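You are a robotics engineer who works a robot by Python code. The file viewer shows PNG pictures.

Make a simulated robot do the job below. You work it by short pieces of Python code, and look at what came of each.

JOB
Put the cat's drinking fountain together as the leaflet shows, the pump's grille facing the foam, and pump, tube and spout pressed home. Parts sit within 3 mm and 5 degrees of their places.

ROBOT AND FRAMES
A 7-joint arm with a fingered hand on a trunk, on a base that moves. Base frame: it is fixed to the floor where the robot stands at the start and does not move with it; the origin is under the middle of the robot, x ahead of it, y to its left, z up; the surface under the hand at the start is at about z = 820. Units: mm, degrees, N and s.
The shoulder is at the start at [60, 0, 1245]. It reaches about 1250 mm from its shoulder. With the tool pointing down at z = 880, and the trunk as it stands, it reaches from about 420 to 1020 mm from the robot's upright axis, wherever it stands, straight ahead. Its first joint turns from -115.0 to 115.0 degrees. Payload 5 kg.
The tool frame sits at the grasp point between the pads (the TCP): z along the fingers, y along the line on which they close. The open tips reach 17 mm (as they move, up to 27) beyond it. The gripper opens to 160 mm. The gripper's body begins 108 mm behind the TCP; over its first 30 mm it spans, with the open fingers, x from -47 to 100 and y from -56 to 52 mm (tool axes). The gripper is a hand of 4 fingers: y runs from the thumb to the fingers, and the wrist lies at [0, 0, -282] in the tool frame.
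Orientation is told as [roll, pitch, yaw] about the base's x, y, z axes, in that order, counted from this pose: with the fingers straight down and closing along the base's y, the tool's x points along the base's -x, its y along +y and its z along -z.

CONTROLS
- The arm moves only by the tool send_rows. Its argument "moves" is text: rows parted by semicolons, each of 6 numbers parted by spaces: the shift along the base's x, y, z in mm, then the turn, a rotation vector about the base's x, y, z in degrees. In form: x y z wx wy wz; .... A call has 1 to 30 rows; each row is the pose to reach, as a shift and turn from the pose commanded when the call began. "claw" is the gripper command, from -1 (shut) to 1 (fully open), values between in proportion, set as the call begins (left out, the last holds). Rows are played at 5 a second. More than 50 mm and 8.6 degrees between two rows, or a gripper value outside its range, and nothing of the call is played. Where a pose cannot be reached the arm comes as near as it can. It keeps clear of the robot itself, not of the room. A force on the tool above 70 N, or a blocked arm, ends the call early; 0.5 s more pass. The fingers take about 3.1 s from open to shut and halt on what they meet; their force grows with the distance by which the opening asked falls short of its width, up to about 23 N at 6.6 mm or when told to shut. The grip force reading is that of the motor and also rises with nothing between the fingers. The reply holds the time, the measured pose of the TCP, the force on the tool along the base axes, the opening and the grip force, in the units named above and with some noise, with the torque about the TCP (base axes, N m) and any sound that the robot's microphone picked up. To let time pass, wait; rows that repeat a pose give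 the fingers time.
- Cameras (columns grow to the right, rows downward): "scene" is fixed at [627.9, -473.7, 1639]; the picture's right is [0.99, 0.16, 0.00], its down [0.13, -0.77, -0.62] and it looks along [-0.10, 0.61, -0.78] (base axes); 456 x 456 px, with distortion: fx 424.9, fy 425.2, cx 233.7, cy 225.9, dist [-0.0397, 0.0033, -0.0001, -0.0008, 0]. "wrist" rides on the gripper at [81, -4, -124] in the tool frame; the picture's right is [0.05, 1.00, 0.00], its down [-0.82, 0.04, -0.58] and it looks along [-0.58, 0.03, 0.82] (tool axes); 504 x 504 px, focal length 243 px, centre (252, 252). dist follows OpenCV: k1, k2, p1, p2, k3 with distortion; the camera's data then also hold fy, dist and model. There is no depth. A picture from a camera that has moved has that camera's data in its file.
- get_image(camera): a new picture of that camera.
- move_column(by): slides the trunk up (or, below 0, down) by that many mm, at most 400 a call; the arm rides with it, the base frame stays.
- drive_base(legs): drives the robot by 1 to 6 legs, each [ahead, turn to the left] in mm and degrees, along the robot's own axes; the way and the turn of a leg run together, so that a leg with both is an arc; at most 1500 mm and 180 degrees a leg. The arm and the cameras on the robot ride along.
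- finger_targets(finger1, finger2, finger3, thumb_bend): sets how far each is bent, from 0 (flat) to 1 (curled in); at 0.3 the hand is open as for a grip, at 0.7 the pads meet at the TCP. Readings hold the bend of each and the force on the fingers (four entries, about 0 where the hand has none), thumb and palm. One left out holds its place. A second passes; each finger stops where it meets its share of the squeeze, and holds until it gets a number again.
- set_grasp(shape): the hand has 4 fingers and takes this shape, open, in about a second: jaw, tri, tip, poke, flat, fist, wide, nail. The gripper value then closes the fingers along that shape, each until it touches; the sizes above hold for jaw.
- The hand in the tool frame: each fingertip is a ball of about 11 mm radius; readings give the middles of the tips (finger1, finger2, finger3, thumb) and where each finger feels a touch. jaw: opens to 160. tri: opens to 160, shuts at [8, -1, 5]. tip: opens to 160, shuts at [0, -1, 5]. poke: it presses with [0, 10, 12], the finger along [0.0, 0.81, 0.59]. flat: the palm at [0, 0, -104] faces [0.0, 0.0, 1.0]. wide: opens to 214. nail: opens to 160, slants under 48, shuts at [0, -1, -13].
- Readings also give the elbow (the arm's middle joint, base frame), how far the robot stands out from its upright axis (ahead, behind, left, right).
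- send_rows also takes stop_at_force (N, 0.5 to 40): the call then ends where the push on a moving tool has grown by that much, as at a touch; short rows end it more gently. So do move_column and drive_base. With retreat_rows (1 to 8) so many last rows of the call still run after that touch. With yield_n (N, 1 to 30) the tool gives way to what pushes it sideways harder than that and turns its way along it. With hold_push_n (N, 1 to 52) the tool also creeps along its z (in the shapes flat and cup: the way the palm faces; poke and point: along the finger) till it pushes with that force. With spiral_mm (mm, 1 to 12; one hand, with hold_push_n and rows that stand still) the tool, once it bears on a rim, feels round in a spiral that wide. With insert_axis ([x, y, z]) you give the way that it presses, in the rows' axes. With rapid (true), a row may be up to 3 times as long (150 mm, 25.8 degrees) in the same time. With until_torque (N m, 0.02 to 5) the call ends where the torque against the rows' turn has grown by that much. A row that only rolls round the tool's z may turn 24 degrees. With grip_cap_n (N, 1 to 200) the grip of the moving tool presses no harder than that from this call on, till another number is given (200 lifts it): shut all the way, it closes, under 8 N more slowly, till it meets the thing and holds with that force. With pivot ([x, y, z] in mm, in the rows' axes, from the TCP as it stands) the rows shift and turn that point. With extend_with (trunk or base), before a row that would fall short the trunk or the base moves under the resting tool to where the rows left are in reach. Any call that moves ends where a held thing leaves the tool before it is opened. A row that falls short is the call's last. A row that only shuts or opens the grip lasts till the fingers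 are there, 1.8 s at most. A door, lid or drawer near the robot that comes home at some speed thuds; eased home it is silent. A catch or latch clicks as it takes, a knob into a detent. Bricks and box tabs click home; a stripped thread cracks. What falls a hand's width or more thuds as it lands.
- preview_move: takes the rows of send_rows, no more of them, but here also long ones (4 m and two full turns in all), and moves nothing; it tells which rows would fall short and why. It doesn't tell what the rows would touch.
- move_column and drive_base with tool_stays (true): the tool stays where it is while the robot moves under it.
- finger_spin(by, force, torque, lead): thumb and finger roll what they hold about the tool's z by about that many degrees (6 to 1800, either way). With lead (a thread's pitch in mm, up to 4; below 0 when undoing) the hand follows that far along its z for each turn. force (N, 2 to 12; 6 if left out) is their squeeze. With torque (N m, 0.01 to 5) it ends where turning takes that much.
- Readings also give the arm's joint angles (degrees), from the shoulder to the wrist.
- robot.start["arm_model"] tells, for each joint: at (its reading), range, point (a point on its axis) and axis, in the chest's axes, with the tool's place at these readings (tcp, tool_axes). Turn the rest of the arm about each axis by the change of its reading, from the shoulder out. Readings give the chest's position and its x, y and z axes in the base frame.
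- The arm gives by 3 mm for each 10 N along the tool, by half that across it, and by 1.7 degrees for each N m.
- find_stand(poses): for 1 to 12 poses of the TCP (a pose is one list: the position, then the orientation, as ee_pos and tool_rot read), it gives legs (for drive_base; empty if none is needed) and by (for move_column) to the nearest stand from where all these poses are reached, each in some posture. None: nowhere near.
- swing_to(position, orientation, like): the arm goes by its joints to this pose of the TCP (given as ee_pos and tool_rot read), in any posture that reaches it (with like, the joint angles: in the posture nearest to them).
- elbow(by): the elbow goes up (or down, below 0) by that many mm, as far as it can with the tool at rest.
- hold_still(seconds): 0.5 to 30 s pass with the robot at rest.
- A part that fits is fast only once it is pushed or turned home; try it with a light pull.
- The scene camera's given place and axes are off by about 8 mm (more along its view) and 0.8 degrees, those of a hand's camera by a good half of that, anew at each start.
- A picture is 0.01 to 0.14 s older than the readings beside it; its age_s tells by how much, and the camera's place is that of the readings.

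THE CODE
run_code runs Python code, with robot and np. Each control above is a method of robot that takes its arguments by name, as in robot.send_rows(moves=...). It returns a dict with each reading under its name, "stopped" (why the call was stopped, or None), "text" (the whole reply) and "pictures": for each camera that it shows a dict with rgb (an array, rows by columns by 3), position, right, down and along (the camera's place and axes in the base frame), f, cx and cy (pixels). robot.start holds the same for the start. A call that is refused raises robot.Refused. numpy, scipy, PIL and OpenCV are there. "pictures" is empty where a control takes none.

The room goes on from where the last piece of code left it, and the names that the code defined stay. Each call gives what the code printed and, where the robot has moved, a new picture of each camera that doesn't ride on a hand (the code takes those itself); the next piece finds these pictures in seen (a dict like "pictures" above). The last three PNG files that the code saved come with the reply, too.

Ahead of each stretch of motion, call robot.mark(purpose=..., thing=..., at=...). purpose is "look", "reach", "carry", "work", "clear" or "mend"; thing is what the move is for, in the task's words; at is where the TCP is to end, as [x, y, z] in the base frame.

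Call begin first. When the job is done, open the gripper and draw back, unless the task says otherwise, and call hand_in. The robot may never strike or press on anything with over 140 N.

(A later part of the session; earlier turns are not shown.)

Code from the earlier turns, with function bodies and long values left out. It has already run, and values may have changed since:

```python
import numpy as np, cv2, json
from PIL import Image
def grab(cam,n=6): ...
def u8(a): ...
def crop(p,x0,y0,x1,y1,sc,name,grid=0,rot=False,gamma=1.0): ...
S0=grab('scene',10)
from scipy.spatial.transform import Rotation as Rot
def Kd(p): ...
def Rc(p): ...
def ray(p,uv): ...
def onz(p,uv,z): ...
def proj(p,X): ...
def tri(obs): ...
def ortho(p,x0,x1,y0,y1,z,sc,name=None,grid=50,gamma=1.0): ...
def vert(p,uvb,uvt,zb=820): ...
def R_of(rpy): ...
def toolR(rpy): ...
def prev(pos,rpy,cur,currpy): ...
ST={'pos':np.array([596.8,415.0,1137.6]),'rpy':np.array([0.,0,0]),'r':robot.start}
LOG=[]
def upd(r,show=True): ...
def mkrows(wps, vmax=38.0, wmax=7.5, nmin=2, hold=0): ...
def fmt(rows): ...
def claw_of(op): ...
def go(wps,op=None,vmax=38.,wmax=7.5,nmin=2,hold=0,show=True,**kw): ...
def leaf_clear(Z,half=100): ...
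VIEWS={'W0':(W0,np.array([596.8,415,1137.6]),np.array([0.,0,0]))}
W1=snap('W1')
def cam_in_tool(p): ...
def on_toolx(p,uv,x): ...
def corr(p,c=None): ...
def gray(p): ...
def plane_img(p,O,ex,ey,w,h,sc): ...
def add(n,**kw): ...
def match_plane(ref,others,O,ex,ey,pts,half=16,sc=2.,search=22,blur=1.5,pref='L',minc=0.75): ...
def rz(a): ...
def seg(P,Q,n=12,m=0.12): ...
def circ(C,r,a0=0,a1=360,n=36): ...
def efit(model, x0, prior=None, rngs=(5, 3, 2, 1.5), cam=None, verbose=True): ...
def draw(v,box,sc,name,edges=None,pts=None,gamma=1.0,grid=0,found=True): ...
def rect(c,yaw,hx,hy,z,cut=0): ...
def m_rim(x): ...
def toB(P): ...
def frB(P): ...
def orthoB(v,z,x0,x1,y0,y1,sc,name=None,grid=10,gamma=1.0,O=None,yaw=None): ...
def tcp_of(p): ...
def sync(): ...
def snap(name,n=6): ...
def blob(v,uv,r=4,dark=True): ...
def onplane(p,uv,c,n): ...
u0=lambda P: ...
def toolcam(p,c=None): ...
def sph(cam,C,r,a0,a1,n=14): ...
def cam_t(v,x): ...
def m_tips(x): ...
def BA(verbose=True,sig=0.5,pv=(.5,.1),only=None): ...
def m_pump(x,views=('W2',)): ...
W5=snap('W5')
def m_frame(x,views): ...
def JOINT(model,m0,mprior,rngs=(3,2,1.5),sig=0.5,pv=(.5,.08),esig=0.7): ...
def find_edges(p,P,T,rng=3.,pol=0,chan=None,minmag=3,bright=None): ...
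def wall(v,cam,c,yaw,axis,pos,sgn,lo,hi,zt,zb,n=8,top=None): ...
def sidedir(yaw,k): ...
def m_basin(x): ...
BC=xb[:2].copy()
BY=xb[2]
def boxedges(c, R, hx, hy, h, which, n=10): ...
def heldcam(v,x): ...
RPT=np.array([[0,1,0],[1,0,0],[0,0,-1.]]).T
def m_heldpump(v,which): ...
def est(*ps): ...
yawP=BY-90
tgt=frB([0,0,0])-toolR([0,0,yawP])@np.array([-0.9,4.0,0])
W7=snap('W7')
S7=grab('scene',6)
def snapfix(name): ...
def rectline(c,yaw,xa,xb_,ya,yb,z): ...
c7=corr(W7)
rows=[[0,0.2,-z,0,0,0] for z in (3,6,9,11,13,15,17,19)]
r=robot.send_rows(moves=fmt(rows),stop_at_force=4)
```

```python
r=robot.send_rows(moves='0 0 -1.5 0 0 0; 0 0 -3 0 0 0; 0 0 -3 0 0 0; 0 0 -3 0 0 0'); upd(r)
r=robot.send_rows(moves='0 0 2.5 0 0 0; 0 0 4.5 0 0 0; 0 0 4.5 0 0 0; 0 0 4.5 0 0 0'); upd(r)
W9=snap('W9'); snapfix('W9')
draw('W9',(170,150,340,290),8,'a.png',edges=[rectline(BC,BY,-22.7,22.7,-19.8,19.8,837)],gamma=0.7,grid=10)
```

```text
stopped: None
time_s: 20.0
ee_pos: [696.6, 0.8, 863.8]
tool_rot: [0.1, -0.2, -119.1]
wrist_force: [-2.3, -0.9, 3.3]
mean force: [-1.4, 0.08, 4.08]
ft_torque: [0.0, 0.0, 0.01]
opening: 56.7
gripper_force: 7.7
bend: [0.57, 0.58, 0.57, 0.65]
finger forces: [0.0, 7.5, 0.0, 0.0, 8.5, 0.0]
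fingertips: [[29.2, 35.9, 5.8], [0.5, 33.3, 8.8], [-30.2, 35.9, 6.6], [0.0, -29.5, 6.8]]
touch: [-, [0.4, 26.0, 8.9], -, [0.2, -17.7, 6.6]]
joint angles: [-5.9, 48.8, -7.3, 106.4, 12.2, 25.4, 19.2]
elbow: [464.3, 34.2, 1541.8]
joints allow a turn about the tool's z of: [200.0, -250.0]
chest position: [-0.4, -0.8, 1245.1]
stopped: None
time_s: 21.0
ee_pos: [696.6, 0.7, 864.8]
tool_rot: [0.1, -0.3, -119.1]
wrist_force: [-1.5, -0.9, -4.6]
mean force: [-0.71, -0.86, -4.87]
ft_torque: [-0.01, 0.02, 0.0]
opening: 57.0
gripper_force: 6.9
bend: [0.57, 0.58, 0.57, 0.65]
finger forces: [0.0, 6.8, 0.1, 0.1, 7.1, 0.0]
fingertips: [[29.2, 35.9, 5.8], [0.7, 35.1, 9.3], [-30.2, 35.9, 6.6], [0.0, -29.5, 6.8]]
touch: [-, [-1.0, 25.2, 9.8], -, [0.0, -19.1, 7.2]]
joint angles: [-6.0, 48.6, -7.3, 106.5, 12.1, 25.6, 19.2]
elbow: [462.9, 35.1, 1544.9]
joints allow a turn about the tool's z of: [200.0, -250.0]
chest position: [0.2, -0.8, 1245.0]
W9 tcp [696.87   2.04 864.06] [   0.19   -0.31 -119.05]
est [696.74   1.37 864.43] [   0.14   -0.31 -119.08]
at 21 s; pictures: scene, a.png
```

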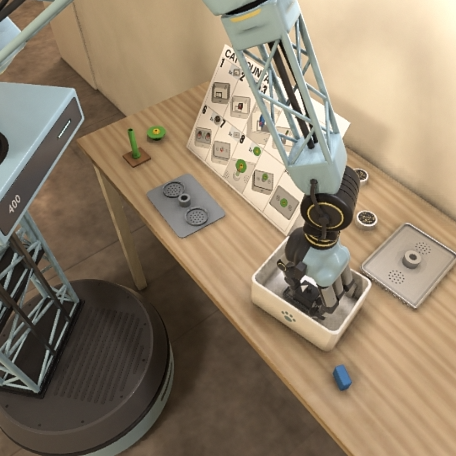

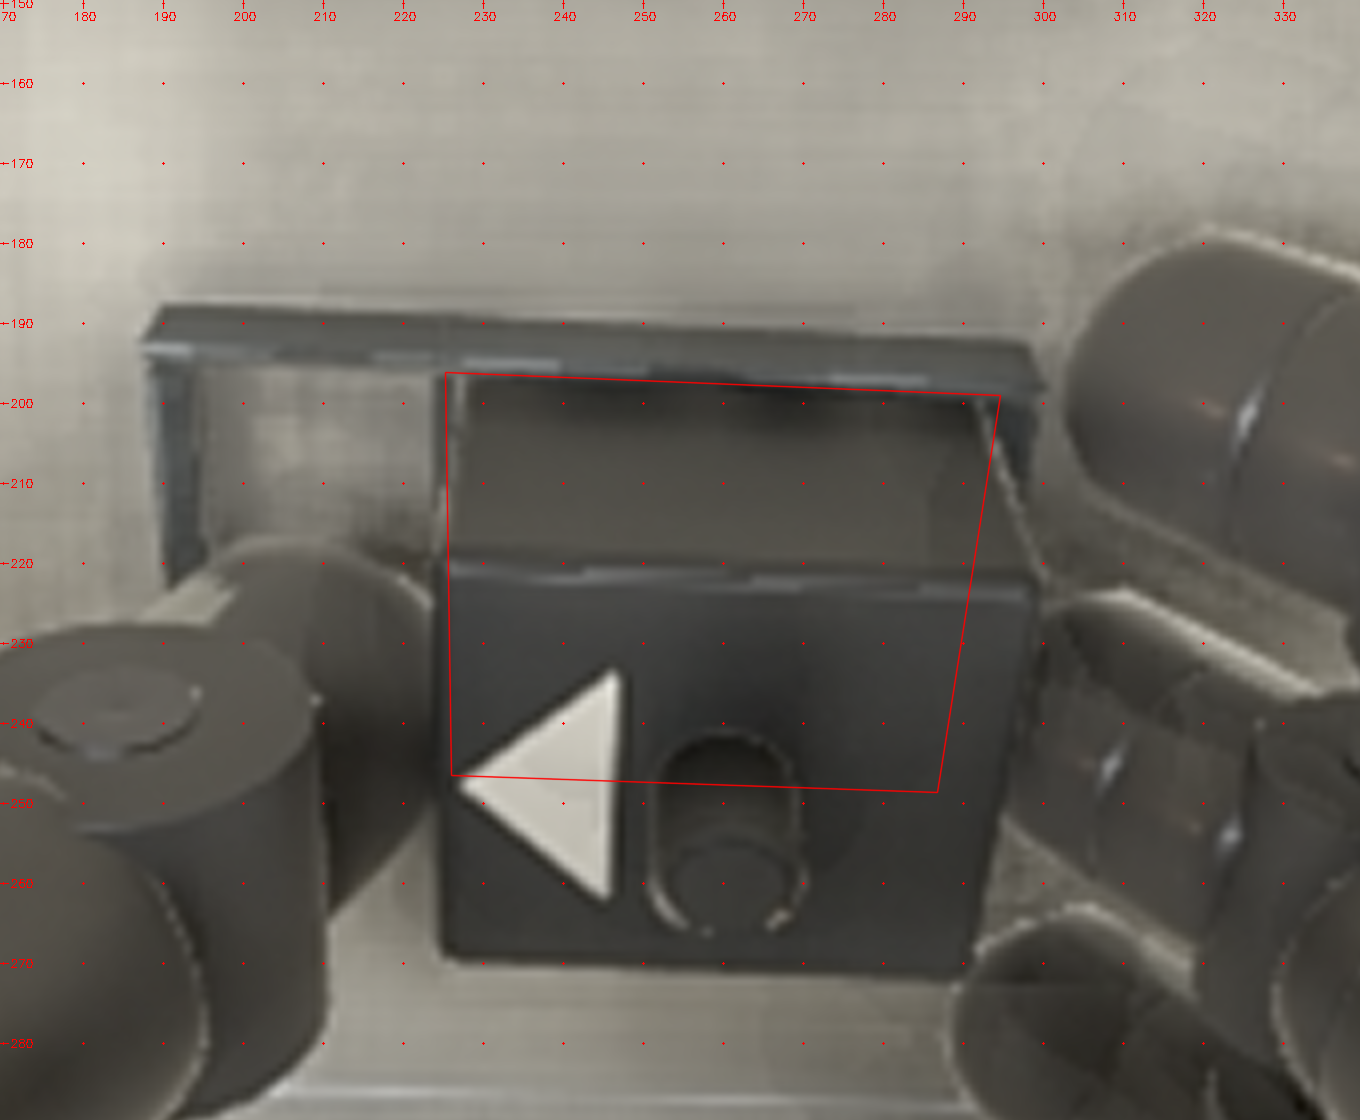

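```python
cs=corr(S0)
ZT=821.5
P,h,e=vert(cs,(340.6,390.6),(343.6,385.2),ZT); print(P,h,e)
P,h,e=vert(cs,(332.2,373),(335.2,366.3),ZT); print(P,h,e)
P,h,e=vert(cs,(347.8,387.8),(351.6,381.6),ZT); print(P,h,e)
def m_foam(x):
    c=np.r_[x[:2],ZT+x[5]]; R=rz(x[2])
    return [('S0',e,{'chan':(-1,0,1)}) for e in boxedges(c,R,x[3],x[4],x[5],[('t',1),('t',2),('b',0),('b',3),('v',3),('v',1)],8)]+[('S0',e) for e in boxedges(c,R,x[3],x[4],x[5],[('t',0),('t',3)],8)]
tc=onz(cs,(343.3,374.2),ZT+33); print(tc)
xf=efit(m_foam,[tc[0],tc[1],-62,18,8,33],prior=[9,9,9,2,2,5],rngs=(2,1.5,1.5))
draw('S0',(325,355,360,400),20,'a.png')
fb=toB([xf[0],xf[1],0]); print('foam in basin frame',fb,xf[2]-BY)
o=[orthoB(v,905.4,40,200,-150,-20,4,grid=20) for v in('S0',)]
Image.fromarray(o[0]).save('b.png')
# posts
for a,b in[((299,251.5),(153.5,192)),((352.5,283.5),(48.5,221))]:
    P,e=tri([(cs,a),(corr(W1),b)]); print('post',toB(P),e)
# hand outline in the tool's y-z plane from W5
q=toolcam(W5); qq=dict(q); M=np.array([[0,1,0],[0,0,-1],[-1,0,0.]])
def side(v,xplane,name=None):
    q=toolcam(VIEWS[v]); return plane_img(q,np.array([xplane,-100,-120.]),np.array([0,1,0.]),np.array([0,0,1.]),200,150,4)
im=np.vstack([side('W5',14),side('W5',40)]); im=u8(255*(im/255)**0.7).copy()
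for k in(0,600):
    for y in range(-100,100,10):
        for z in range(-120,30,10): cv2.circle(im,((y+100)*4,k+(z+120)*4),1,(255,0,0),-1)
        if y%20==0: cv2.putText(im,str(y),((y+100)*4-10,k+590),0,0.4,(255,0,0),1)
    for z in range(-120,30,20): cv2.putText(im,str(z),(2,k+(z+120)*4+4),0,0.4,(255,0,0),1)
Image.fromarray(im).save('c.png')
```

```text
[ 777.29 -178.88  821.5 ] [29.55] [0.16 0.1 ]
[ 760.74 -147.66  821.5 ] [33.95] [0.27 0.13]
[ 790.61 -171.48  821.5 ] [33.78] [0.06 0.04]
[ 775.52 -159.73  854.5 ]
fit [ 775.3  -159.63  -64.72   17.77    8.18   32.1 ] 
 sd [0.24 0.38 1.14 0.21 0.22 1.13] medres px 0.19 n 68
foam in basin frame [ 142.95 -104.24    0.  ] -35.94076436328738
post [-65.99  65.1  875.91] [array([ 0.2, -0.1]), array([ 0.1, -0.5])]
post [ 65.05  64.42 875.91] [array([-0.,  0.]), array([0., 0.])]
code30:23: RuntimeWarning: invalid value encountered in power
  im=np.vstack([side('W5',14),side('W5',40)]); im=u8(255*(im/255)**0.7).copy()
code2:8: RuntimeWarning: invalid value encountered in cast
  def u8(a): return np.clip(a,0,255).astype(np.uint8)
at 21 s; pictures: a.png, b.png, c.png
```

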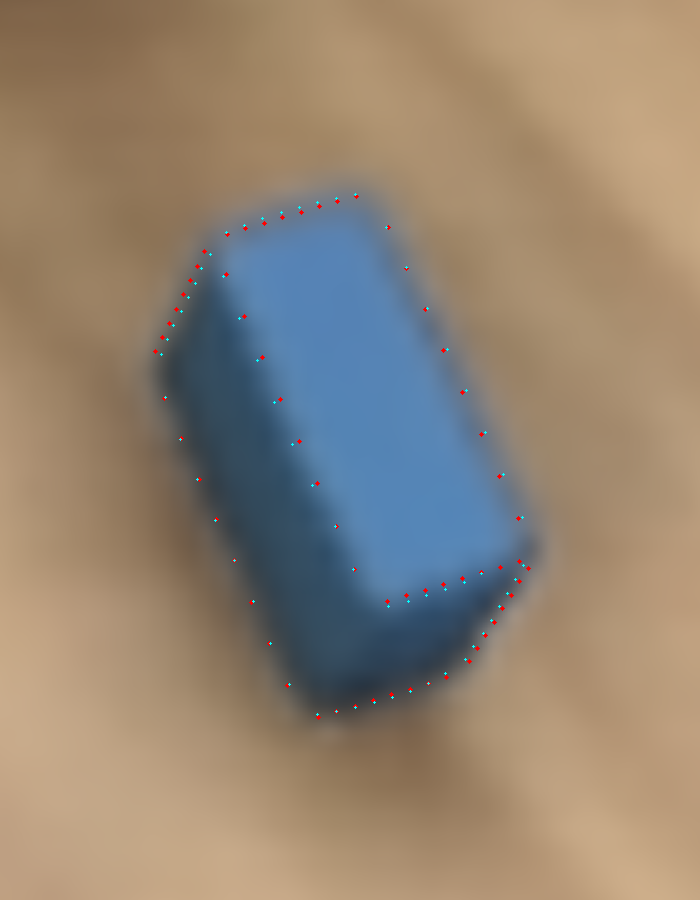

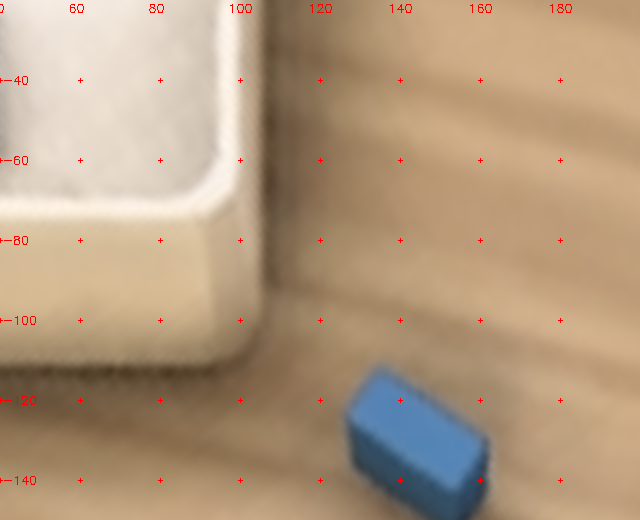

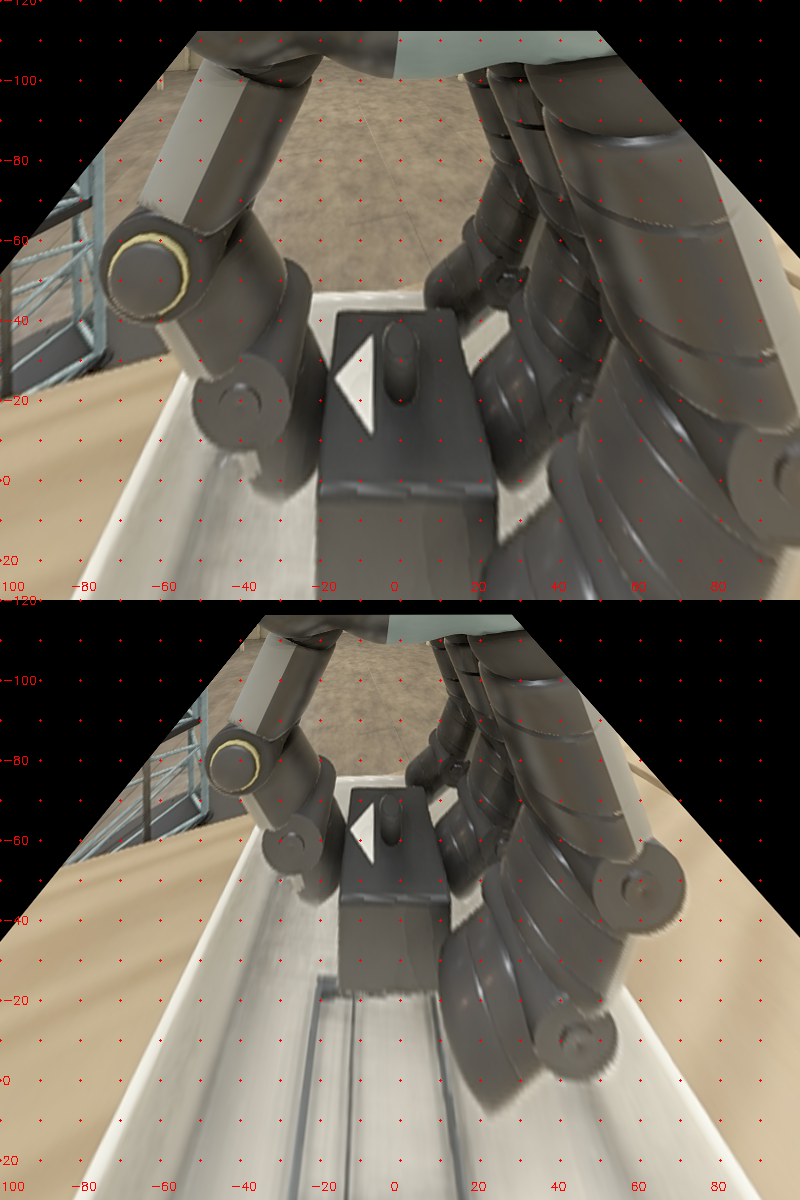

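```python
p0=ST['pos'].copy()
robot.mark(purpose='clear',thing='pump',at=[float(p0[0]),float(p0[1]),935])
r=robot.send_rows(moves='0 0 -1 0 0 0; 0 0 -1 0 0 0',claw=claw_of(58)); upd(r)
ST['pos']=p0+[0,0,-0.5]; ST['rpy']=np.array([0.14,-0.3,-119.08])
assert max(r['finger forces'])<1.5
robot.mark(purpose='reach',thing='foam',at=[775.3,-159.6,854])
go([([p0[0],p0[1],905],-119),([p0[0]+6,p0[1]-12,942],-114),([750,-105,945],-80),([775.3,-159.6,930],-64.7)],vmax=34,hold=1)
W10=snap('W10'); snapfix('W10'); S10=grab('scene',8); VIEWS['S10']=S10
fl=[rectline(xf[:2],xf[2],-xf[3],xf[3],-xf[4],xf[4],z) for z in(ZT,ZT+33)]
draw('W10',(0,0,504,504),2,'a.png',edges=fl)
draw('W10',(220,140,300,240),10,'b.png',edges=fl,grid=10)
crop(S10,270,255,340,325,12,'c.png',gamma=0.7)
```

```text
stopped: None
time_s: 21.9
ee_pos: [696.3, 2.4, 863.6]
tool_rot: [0.1, -0.2, -119.1]
wrist_force: [-0.4, 0.5, 0.1]
ft_torque: [-0.04, 0.03, -0.02]
opening: 33.9
gripper_force: 0.0
bend: [0.56, 0.57, 0.56, 0.64]
finger forces: [0.0, 0.0, 0.0, 0.0, 0.0, 0.0]
fingertips: [[30.0, 37.6, 6.3], [0.0, 36.3, 8.8], [-30.5, 38.4, 6.1], [0.5, -31.8, 7.2]]
joint angles: [-6.0, 48.6, -7.3, 106.5, 12.1, 25.6, 19.2]
elbow: [462.9, 35.1, 1544.9]
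joints allow a turn about the tool's z of: [200.0, -250.0]
chest position: [-0.1, -0.8, 1245.1]
stopped: None
time_s: 25.0
ee_pos: [776.7, -158.1, 931.6]
tool_rot: [0.1, 0.4, -64.7]
wrist_force: [0.4, 0.1, 0.4]
ft_torque: [0.03, 0.01, 0.02]
opening: 58.7
gripper_force: 0.0
bend: [0.55, 0.55, 0.55, 0.55]
finger forces: [0.1, 0.1, 0.1, 0.0, 0.0, 0.0]
fingertips: [[30.1, 39.5, 5.6], [-0.1, 39.9, 6.2], [-30.3, 40.6, 6.0], [0.0, -41.8, 4.1]]
joint angles: [16.4, 49.3, 5.5, 90.9, -5.9, 40.3, -33.5]
elbow: [453.3, -111.0, 1537.4]
joints allow a turn about the tool's z of: [250.0, -170.0]
chest position: [-0.0, -0.9, 1245.0]
W10 tcp [ 775.25 -157.28  931.93] [  0.04   0.33 -64.63]
est [ 775.97 -157.69  931.77] [  0.07   0.37 -64.66]
at 25 s; pictures: scene, a.png, b.png, c.png
```

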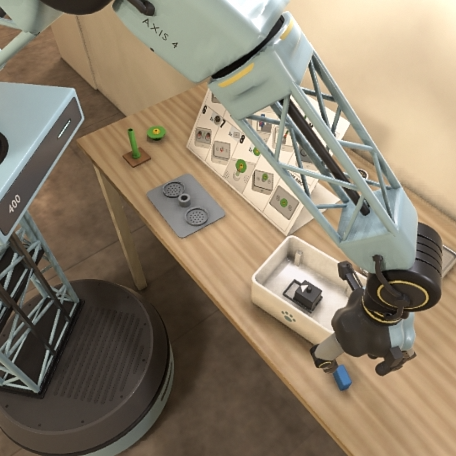

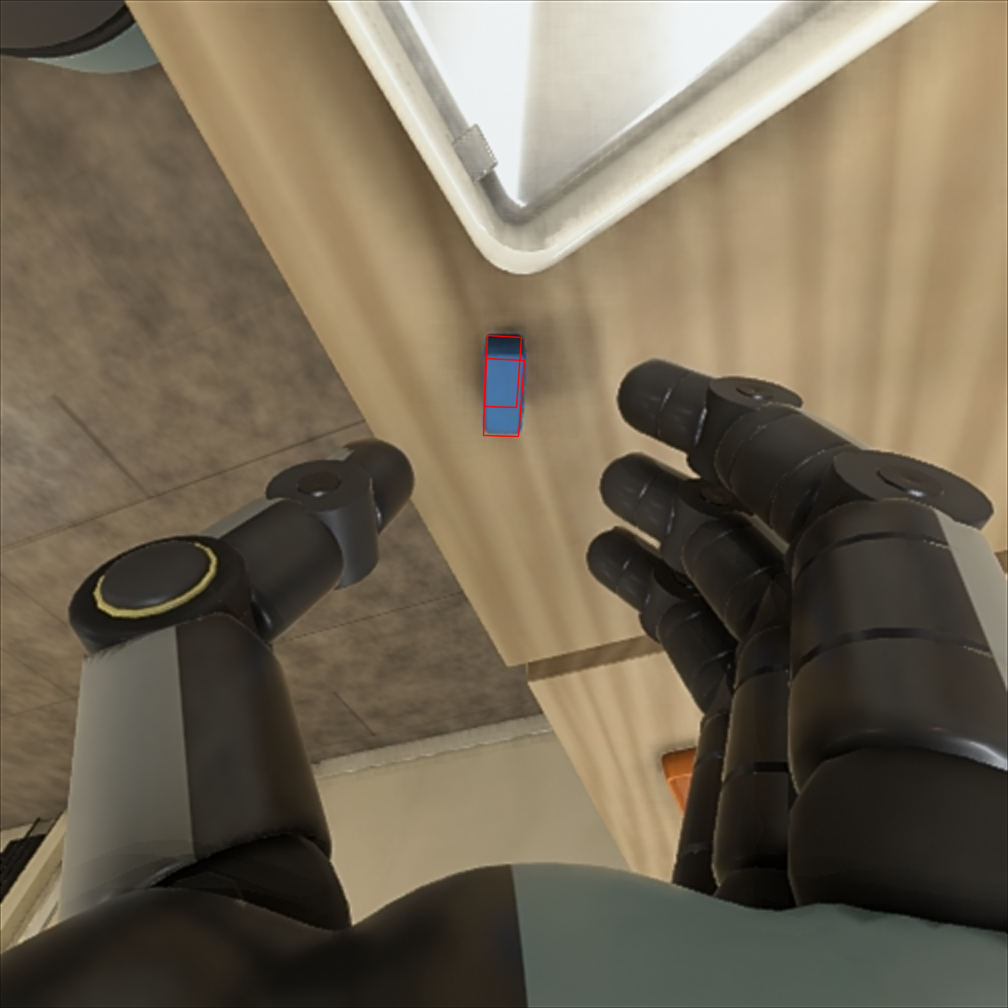

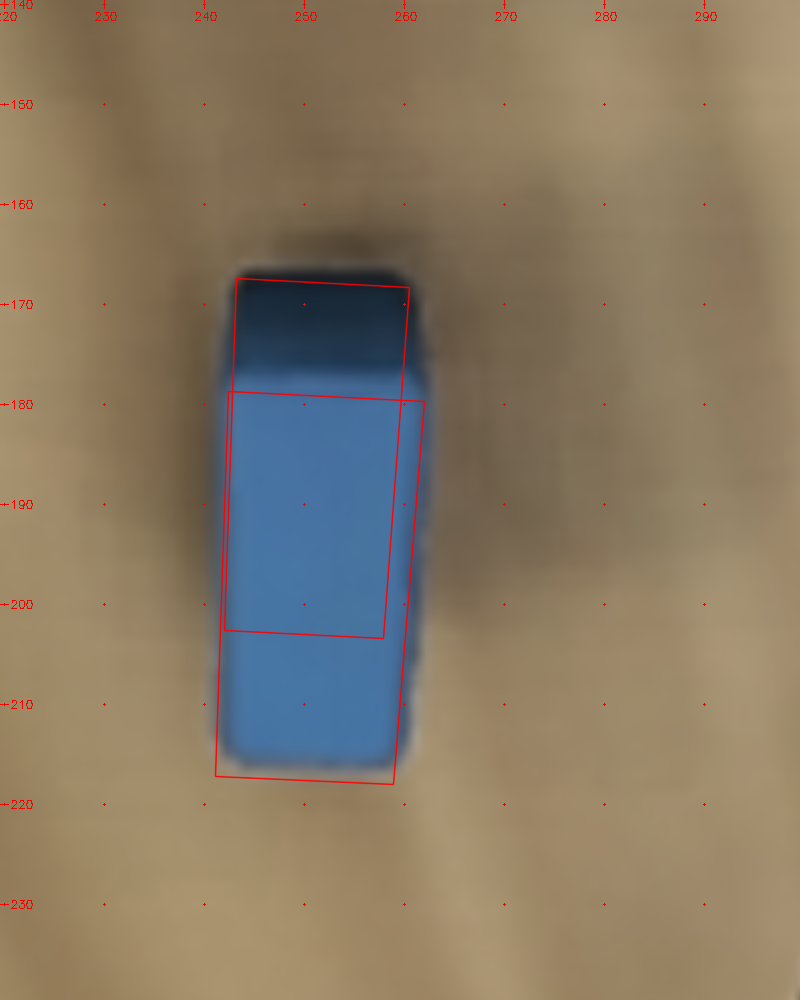

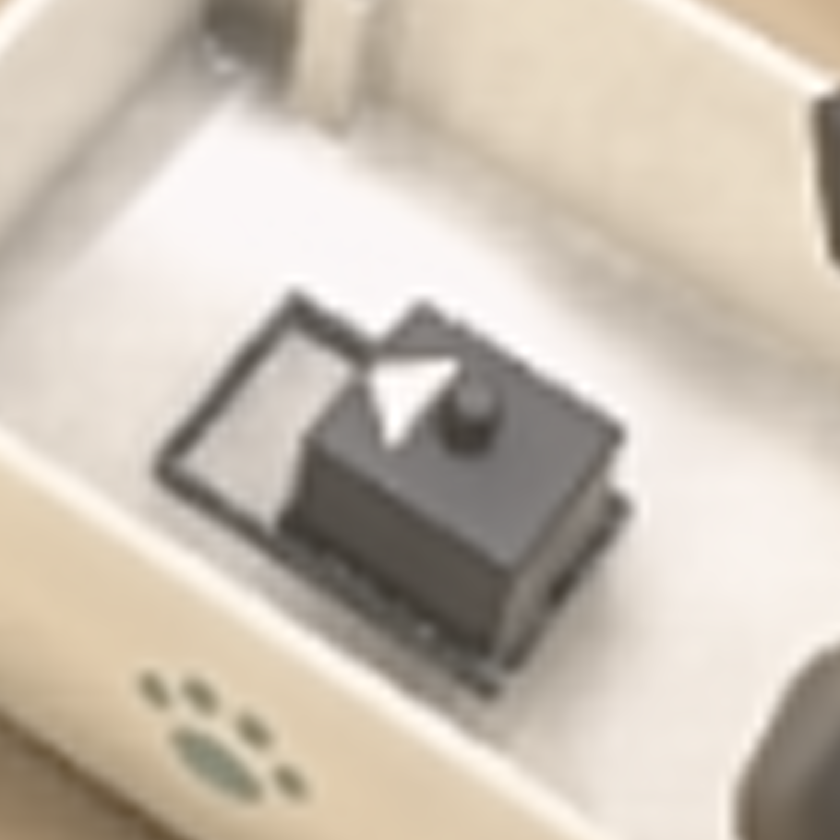

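```python
def m_foam2(x):
    c=np.r_[x[:2],x[6]+x[5]]; R=rz(x[2])
    E=[('S0',e,{'chan':(-1,0,1)}) for e in boxedges(c,R,x[3],x[4],x[5],[('t',1),('t',2),('b',0),('b',3),('v',3),('v',1)],6)]+[('S0',e) for e in boxedges(c,R,x[3],x[4],x[5],[('t',0),('t',3)],6)]
    E+=[('W10',e) for e in boxedges(c,R,x[3],x[4],x[5],[('t',0),('t',1),('t',2),('t',3),('b',2)],10)]
    return E
xf=efit(m_foam2,[775,-158.7,-64,18,8.5,33,821.5],prior=[9,9,9,2,2,5,1.0],rngs=(3,2,1.5))
draw('W10',(220,140,300,240),8,'a.png')
yF=xf[2]
print(toB([xf[0],xf[1],0]))
```

```text
fit [ 775.5  -158.92  -63.91   18.22    8.71   30.86  821.18] 
 sd [0.11 0.12 0.52 0.1  0.1  0.59 0.55] medres px 0.14 n 104
[ 142.78 -103.53    0.  ]
at 25 s; pictures: a.png
```

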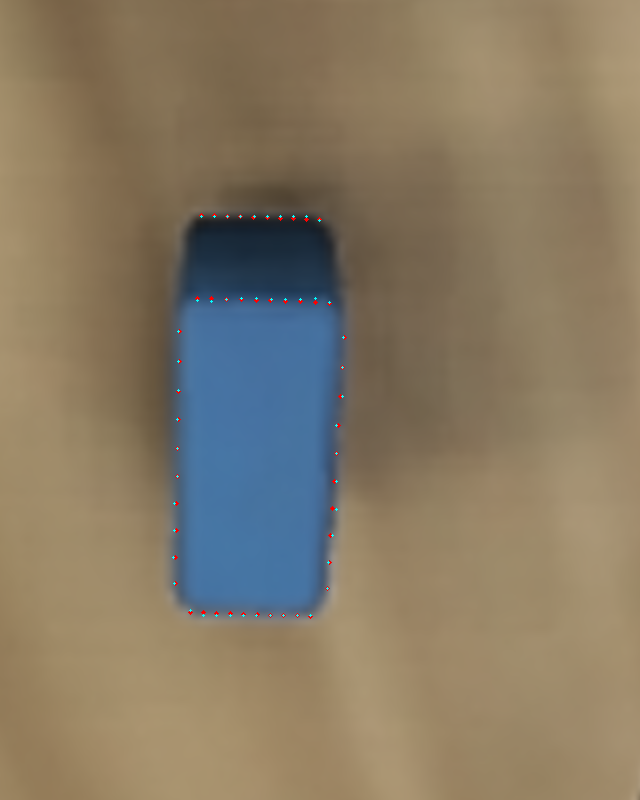

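```python
go([([775.6,-159.0,848.5],yF)],op=30,vmax=22,hold=1)
W11=snap('W11'); snapfix('W11')
fl=[rectline(xf[:2],xf[2],-xf[3],xf[3],-xf[4],xf[4],z) for z in(xf[6],xf[6]+xf[5])]
draw('W11',(170,160,350,310),6,'a.png',edges=fl,grid=10,gamma=0.7)
```

```text
stopped: None
time_s: 26.7
ee_pos: [775.4, -159.8, 847.9]
tool_rot: [-0.1, 0.0, -63.9]
wrist_force: [-0.1, 0.2, -0.9]
ft_torque: [-0.03, 0.02, -0.01]
opening: 30.3
gripper_force: 0.1
bend: [0.63, 0.62, 0.63, 0.62]
finger forces: [0.0, 0.0, 0.1, 0.0, 0.0, 0.0]
fingertips: [[29.8, 26.2, 5.6], [0.9, 25.7, 6.5], [-29.6, 25.1, 5.8], [-0.5, -26.7, 4.4]]
joint angles: [15.8, 56.3, 4.7, 89.7, -7.0, 34.5, -33.6]
elbow: [482.4, -115.3, 1487.2]
joints allow a turn about the tool's z of: [250.0, -170.0]
chest position: [0.1, -0.7, 1245.0]
W11 tcp [ 774.97 -158.36  848.91] [ -0.12  -0.01 -63.82]
est [ 775.19 -159.08  848.41] [ -0.11  -0.01 -63.86]
at 27 s; pictures: scene, a.png
```

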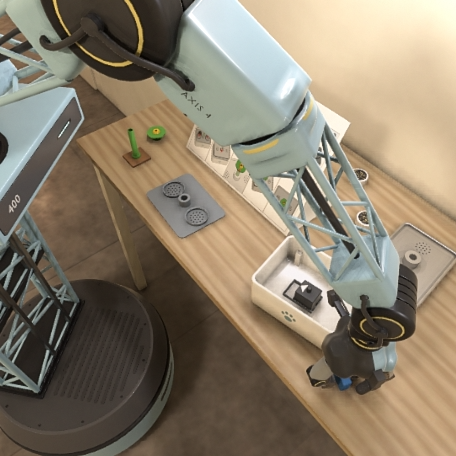

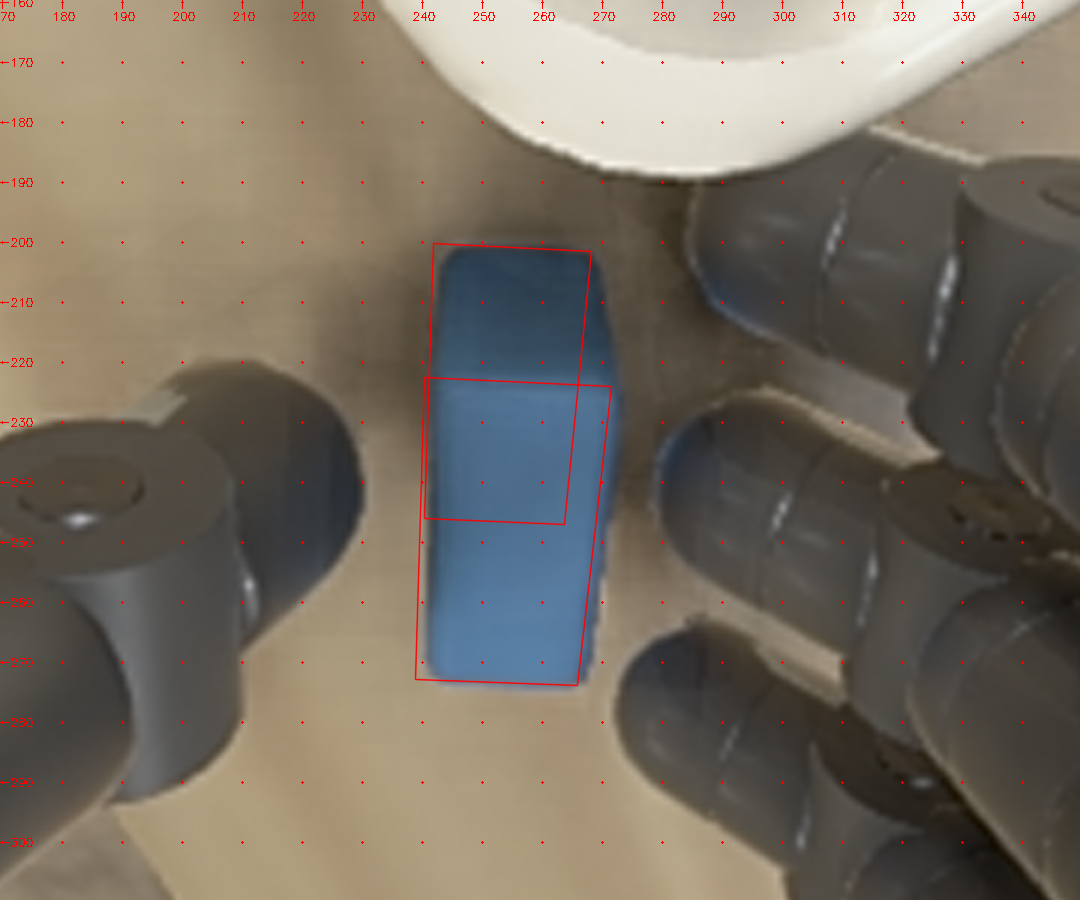

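```python
r=robot.finger_targets(finger2=0.675,thumb_bend=0.675); upd(r)
W12=snap('W12'); snapfix('W12')
crop(W12,170,160,350,310,6,'a.png',grid=10,gamma=0.7)
ff=r['finger forces']; assert ff[1]>0.8 and ff[4]>0.8
p0=ST['pos'].copy(); dv=30*np.array([np.cos(np.radians(-55)),np.sin(np.radians(-55)),0])
robot.mark(purpose='carry',thing='foam',at=[float(v) for v in p0+dv])
rows=[np.r_[dv*a+[0,0,z],0,0,0] for a,z in[(0.05,4),(0.35,6),(0.7,6),(0.97,3),(1,0.3),(1,0)]]
r=robot.send_rows(moves=fmt(rows)); upd(r)
W13=snap('W13'); snapfix('W13')
crop(W13,170,160,350,310,6,'b.png',grid=10,gamma=0.7)
```

```text
stopped: None
time_s: 27.9
ee_pos: [775.0, -159.9, 848.6]
tool_rot: [0.0, 0.0, -63.9]
wrist_force: [1.0, 0.6, 2.7]
mean force: [0.08, -0.04, 0.67]
ft_torque: [0.01, -0.03, 0.01]
opening: 39.2
gripper_force: 5.5
bend: [0.63, 0.66, 0.63, 0.68]
finger forces: [0.1, 5.7, 0.0, 0.0, 5.3, 0.0]
fingertips: [[29.8, 26.2, 5.6], [-0.2, 18.3, 8.0], [-29.6, 25.1, 5.8], [0.0, -19.4, 4.6]]
touch: [-, [-0.6, 9.3, 8.1], -, [0.2, -9.5, 4.9]]
joint angles: [15.8, 56.3, 4.7, 89.7, -7.0, 34.5, -33.6]
elbow: [482.9, -117.5, 1487.0]
chest position: [-0.2, -0.9, 1245.1]
W12 tcp [ 773.57 -160.66  849.52] [ -0.1   -0.09 -63.91]
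est [ 774.29 -160.28  849.06] [ -0.05  -0.05 -63.91]
stopped: None
time_s: 29.3
ee_pos: [792.5, -185.4, 848.2]
tool_rot: [0.0, 0.1, -63.9]
wrist_force: [-0.7, -0.1, 2.6]
ft_torque: [0.01, 0.01, 0.0]
opening: 39.1
gripper_force: 6.0
bend: [0.63, 0.66, 0.63, 0.68]
finger forces: [0.0, 6.0, 0.0, 0.1, 6.6, 0.1]
fingertips: [[29.8, 26.2, 5.6], [-0.2, 18.3, 8.0], [-29.6, 25.1, 5.8], [0.0, -19.4, 4.6]]
touch: [-, [0.2, 8.9, 7.3], -, [0.1, -8.8, 5.2]]
joint angles: [17.5, 58.0, 5.0, 85.3, -7.1, 37.1, -35.3]
elbow: [487.7, -132.1, 1472.7]
joints allow a turn about the tool's z of: [250.0, -170.0]
chest position: [-0.2, -0.9, 1245.1]
W13 tcp [ 792.97 -183.84  849.09] [ -0.15  -0.   -63.77]
est [ 792.73 -184.62  848.65] [ -0.08   0.05 -63.83]
at 29 s; pictures: scene, a.png, b.png
```

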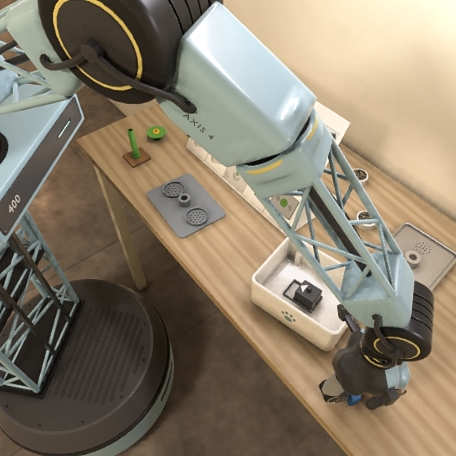

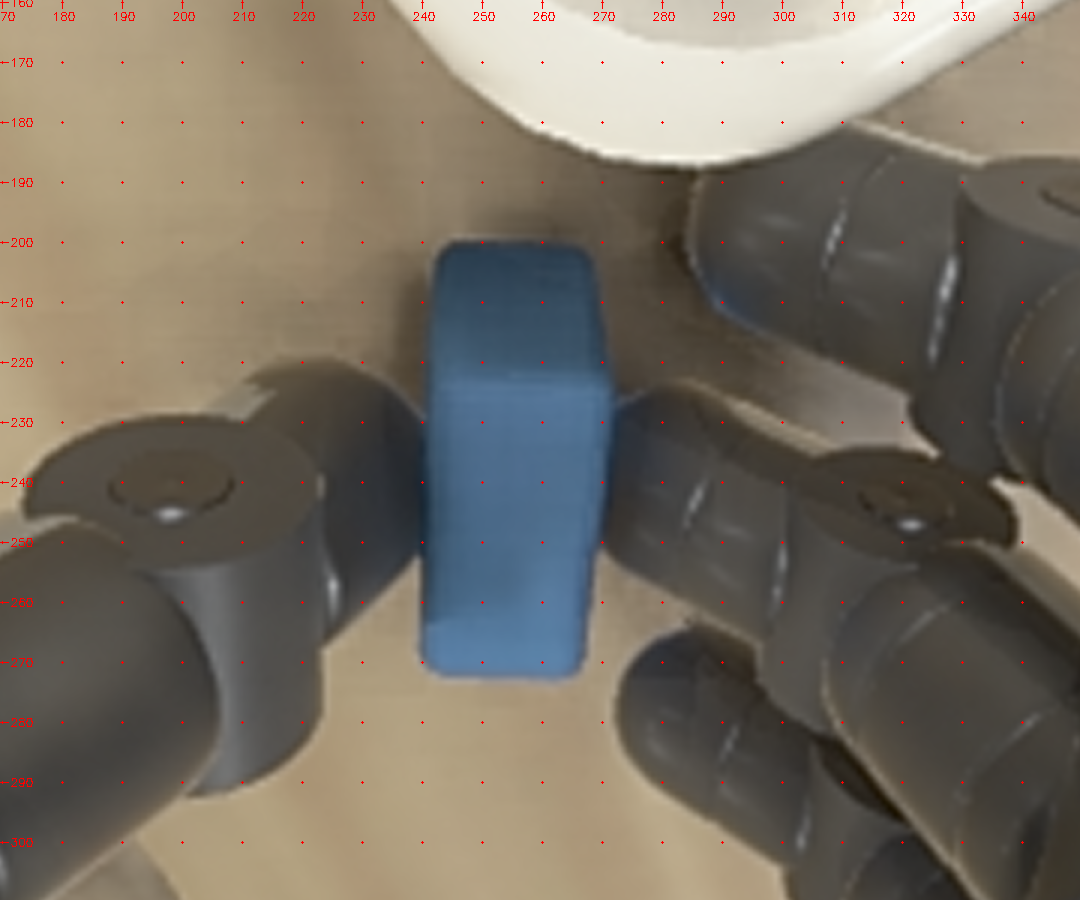

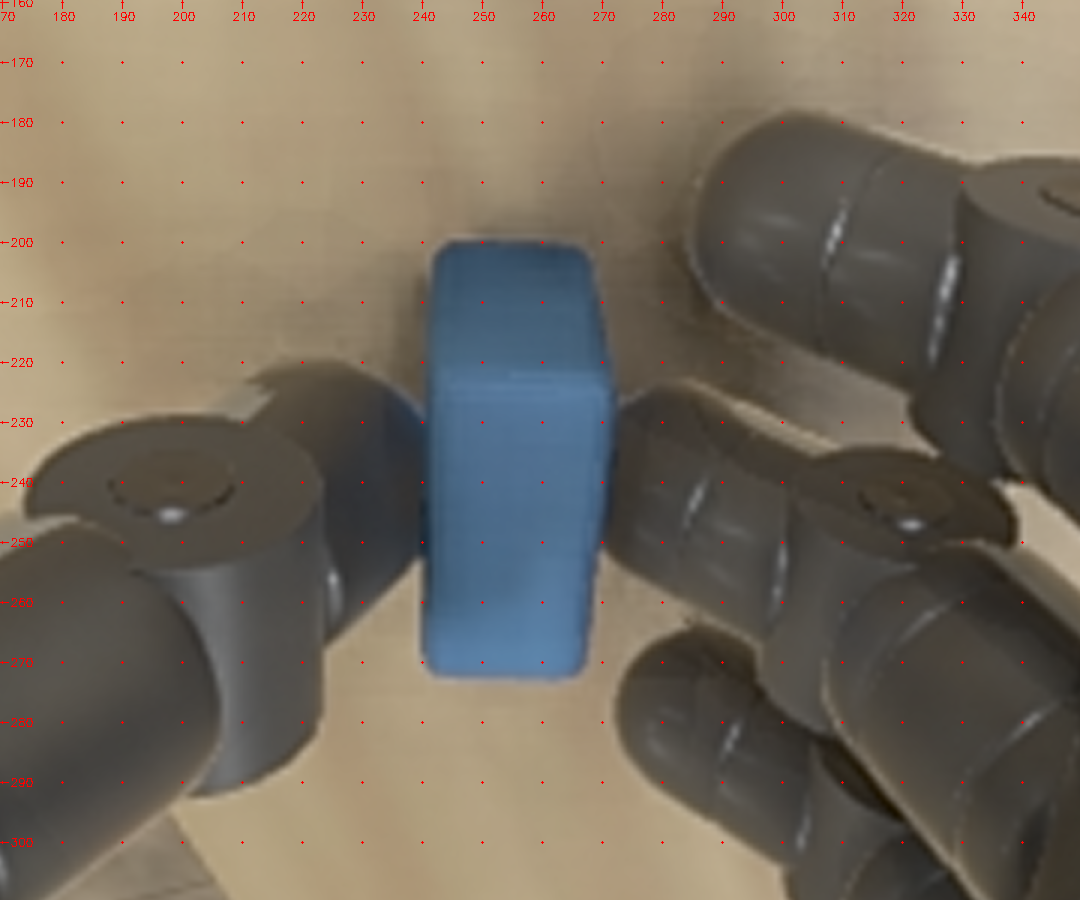

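```python
ST['pos']=est(ST['pos'],np.array([775.2,-159.6,848.6])+dv); print(ST['pos'])
wh=[('t',0),('t',1),('t',2),('t',3),('b',2)]
def m_foamv(v,wh,ztab=821.2):
    def m(x): return [(v,e) for e in boxedges(np.r_[x[:2],ztab+31],rz(x[2]),18.22,8.71,31,wh,10)]
    return m
xq=efit(m_foamv('W13',[('t',0),('t',2),('b',2),('t',1,0,0.25),('t',1,0.8,1),('t',3,0,0.25),('t',3,0.8,1)]),[792.5,-184,-63.9],rngs=(3,2,1.5))
rel=xq[:2]-W13['tcp'][:2]; print('foam rel tcp',rel)
fc=ST['pos'][:2]+rel; yF=xq[2]
robot.mark(purpose='reach',thing='foam',at=[float(fc[0]),float(fc[1]),853])
rows,Z=mkrows([([fc[0],fc[1],852.8],yF-90)],wmax=8.2)
rows=np.vstack([np.zeros((1,6)),rows,rows[-1:]])
r=robot.send_rows(moves=fmt(rows),claw=claw_of(50)); ST['yaw']=yF-90; upd(r)
W14=snap('W14'); snapfix('W14')
fl=[rectline(fc,yF,-xf[3],xf[3],-xf[4],xf[4],z) for z in(xf[6],xf[6]+xf[5])]
draw('W14',(170,160,350,310),6,'a.png',edges=fl,grid=10,gamma=0.7)
crop(W14,0,0,504,504,2,'b.png')
```

```text
[ 792.57 -184.4   848.62]
fit [ 793.66 -183.46  -63.56] 
 sd [0.08 0.09 0.31] medres px 0.42 n 69
foam rel tcp [0.69 0.37]
stopped: None
time_s: 33.7
ee_pos: [791.6, -184.5, 851.4]
tool_rot: [-0.1, 0.0, -153.5]
wrist_force: [-0.6, 0.6, -0.2]
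ft_torque: [0.02, -0.05, 0.04]
opening: 50.5
gripper_force: 0.0
bend: [0.57, 0.58, 0.58, 0.57]
finger forces: [0.0, 0.0, 0.0, 0.0, 0.1, 0.0]
fingertips: [[30.4, 35.6, 6.0], [0.0, 34.7, 5.2], [-30.0, 36.2, 6.0], [0.0, -38.1, 4.3]]
joint angles: [4.4, 58.7, -14.9, 85.5, 20.9, 38.7, 34.6]
elbow: [504.5, -46.2, 1467.9]
joints allow a turn about the tool's z of: [160.0, -260.0]
chest position: [-0.0, -0.8, 1245.0]
W14 tcp [ 792.59 -181.7   852.45] [  -0.18    0.1  -153.37]
est [ 792.1  -183.1   851.93] [  -0.14    0.05 -153.43]
at 34 s; pictures: scene, a.png, b.png
```

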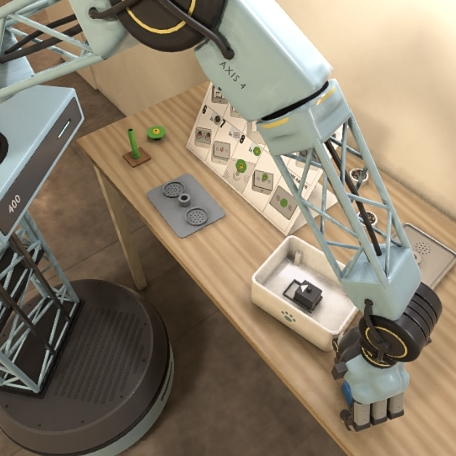

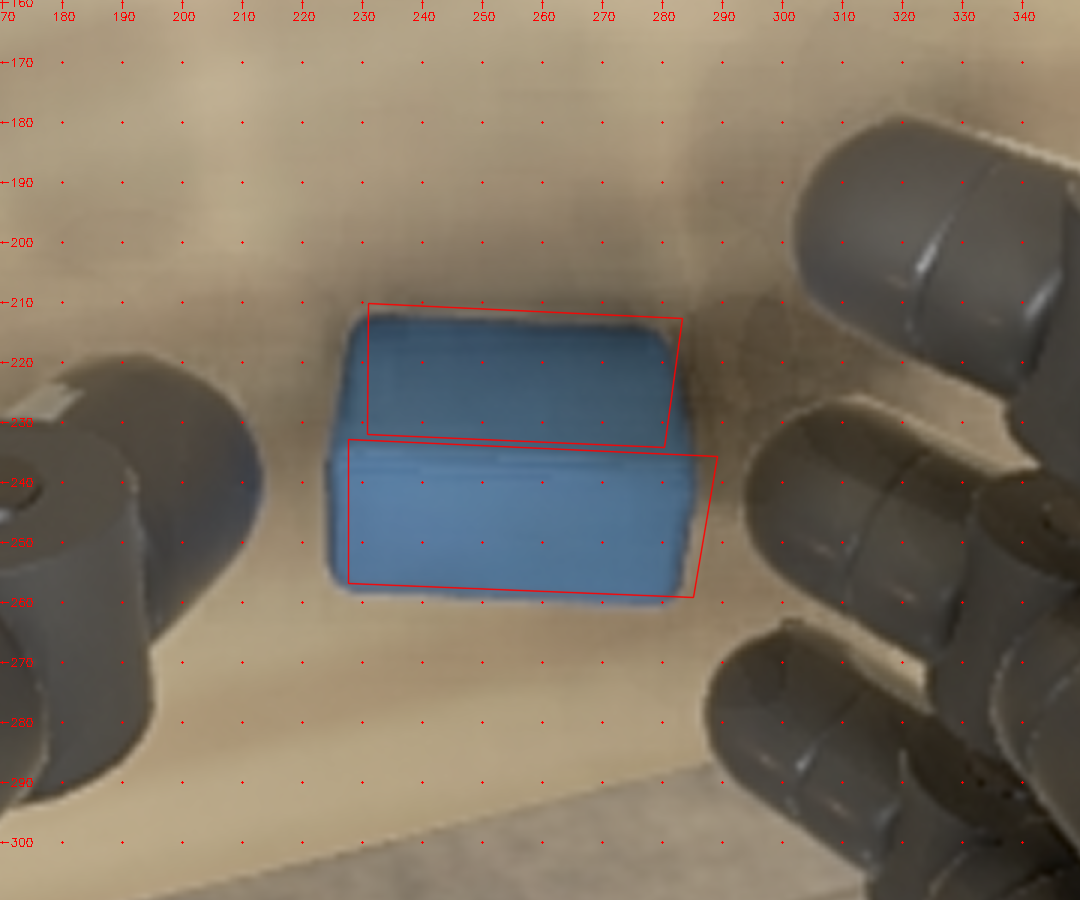

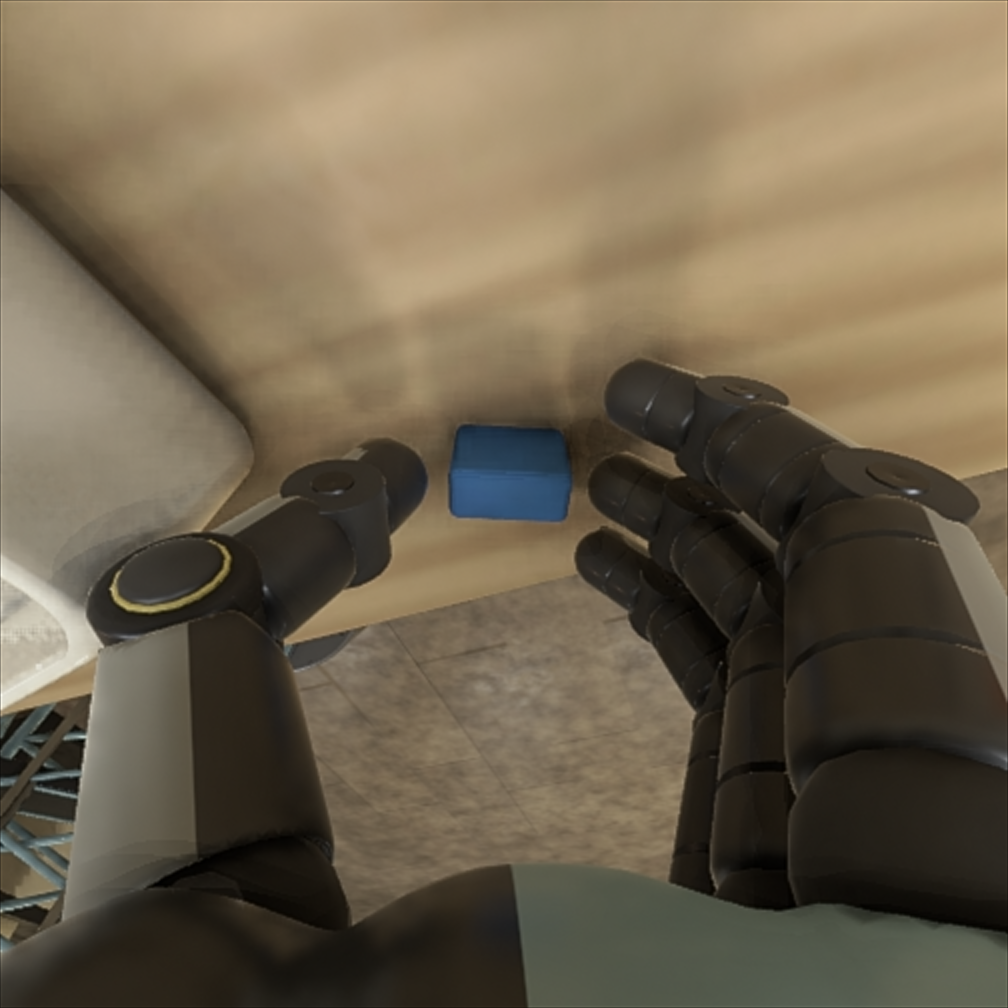

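```python
def m_heldfoam(v,which):
    def m(x):
        R=RPT@Rot.from_rotvec(x[3:6],degrees=True).as_matrix()
        return [(v,e) for e in boxedges(x[:3],R,18.22,8.71,31,which)]
    return m
whf=[('t',0),('t',1),('t',2),('t',3),('b',1),('v',1),('v',2)]
xh14=efit(m_heldfoam('W14',whf),[0,-0.5,0,0,0,0],prior=[5,5,0.7,.3,.3,5],cam=heldcam,rngs=(4,3,2,1.5))
draw('W14',(200,190,310,280),8,'a.png',gamma=0.6)
```

```text
fit [-0.72  0.42 -0.62 -1.22 -0.07 -0.39] 
 sd [0.28 0.08 0.41 0.35 0.27 0.44] medres px 0.35 n 76
at 34 s; pictures: a.png
```

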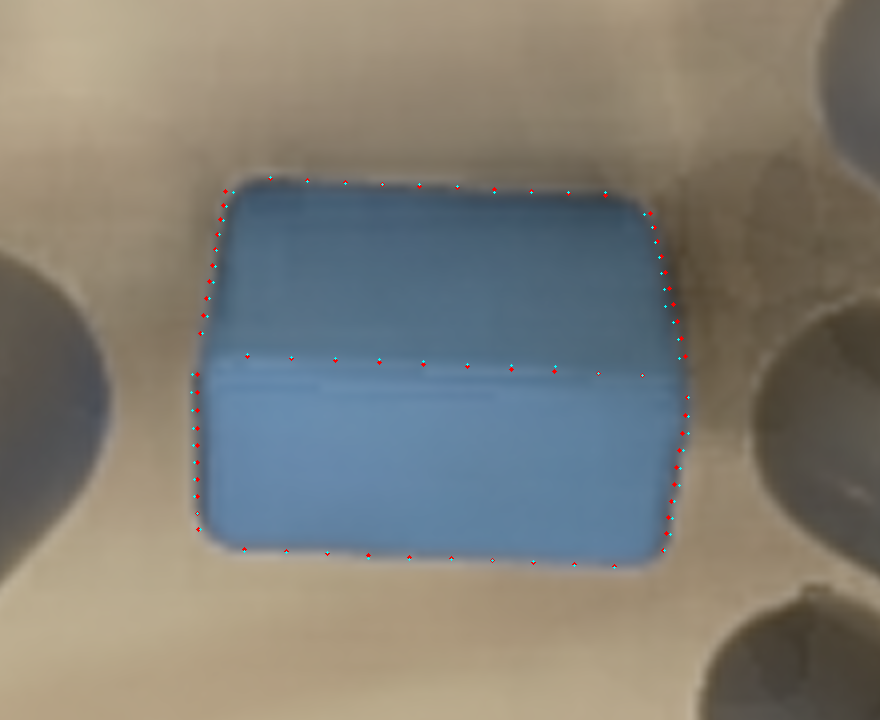

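```python
r=robot.finger_targets(finger1=0.603,finger2=0.622,finger3=0.63,thumb_bend=0.622); upd(r)
W15=snap('W15'); snapfix('W15')
xh15=efit(m_heldfoam('W15',whf),xh14,prior=[5,5,1,3,3,5],cam=heldcam,rngs=(4,3,2,1.5))
draw('W15',(200,190,310,280),8,'a.png',gamma=0.6)
```

```text
stopped: None
time_s: 34.9
ee_pos: [791.6, -184.4, 851.7]
tool_rot: [-0.3, 0.0, -153.4]
wrist_force: [-0.2, 0.6, 1.4]
mean force: [-0.47, 0.32, 0.29]
ft_torque: [-0.02, 0.01, -0.01]
opening: 52.1
gripper_force: 4.7
bend: [0.6, 0.61, 0.63, 0.63]
finger forces: [0.0, 4.8, 0.0, 0.1, 5.0, 0.0]
fingertips: [[29.5, 32.0, 5.9], [0.2, 28.0, 7.3], [-30.4, 23.8, 6.4], [0.5, -29.4, 4.7]]
touch: [-, [0.2, 19.0, 6.0], -, [0.8, -18.6, 4.9]]
joint angles: [4.4, 58.7, -14.9, 85.5, 20.8, 38.7, 34.5]
elbow: [508.3, -44.0, 1468.1]
chest position: [-0.1, -0.8, 1245.0]
W15 tcp [ 792.26 -182.16  852.71] [  -0.19   -0.01 -153.24]
est [ 791.93 -183.28  852.2 ] [  -0.24   -0.01 -153.32]
fit [-0.84  0.85 -0.31 -1.55  0.51 -0.46] 
 sd [0.27 0.09 0.39 0.34 0.46 0.51] medres px 0.18 n 72
at 35 s; pictures: scene, a.png
```

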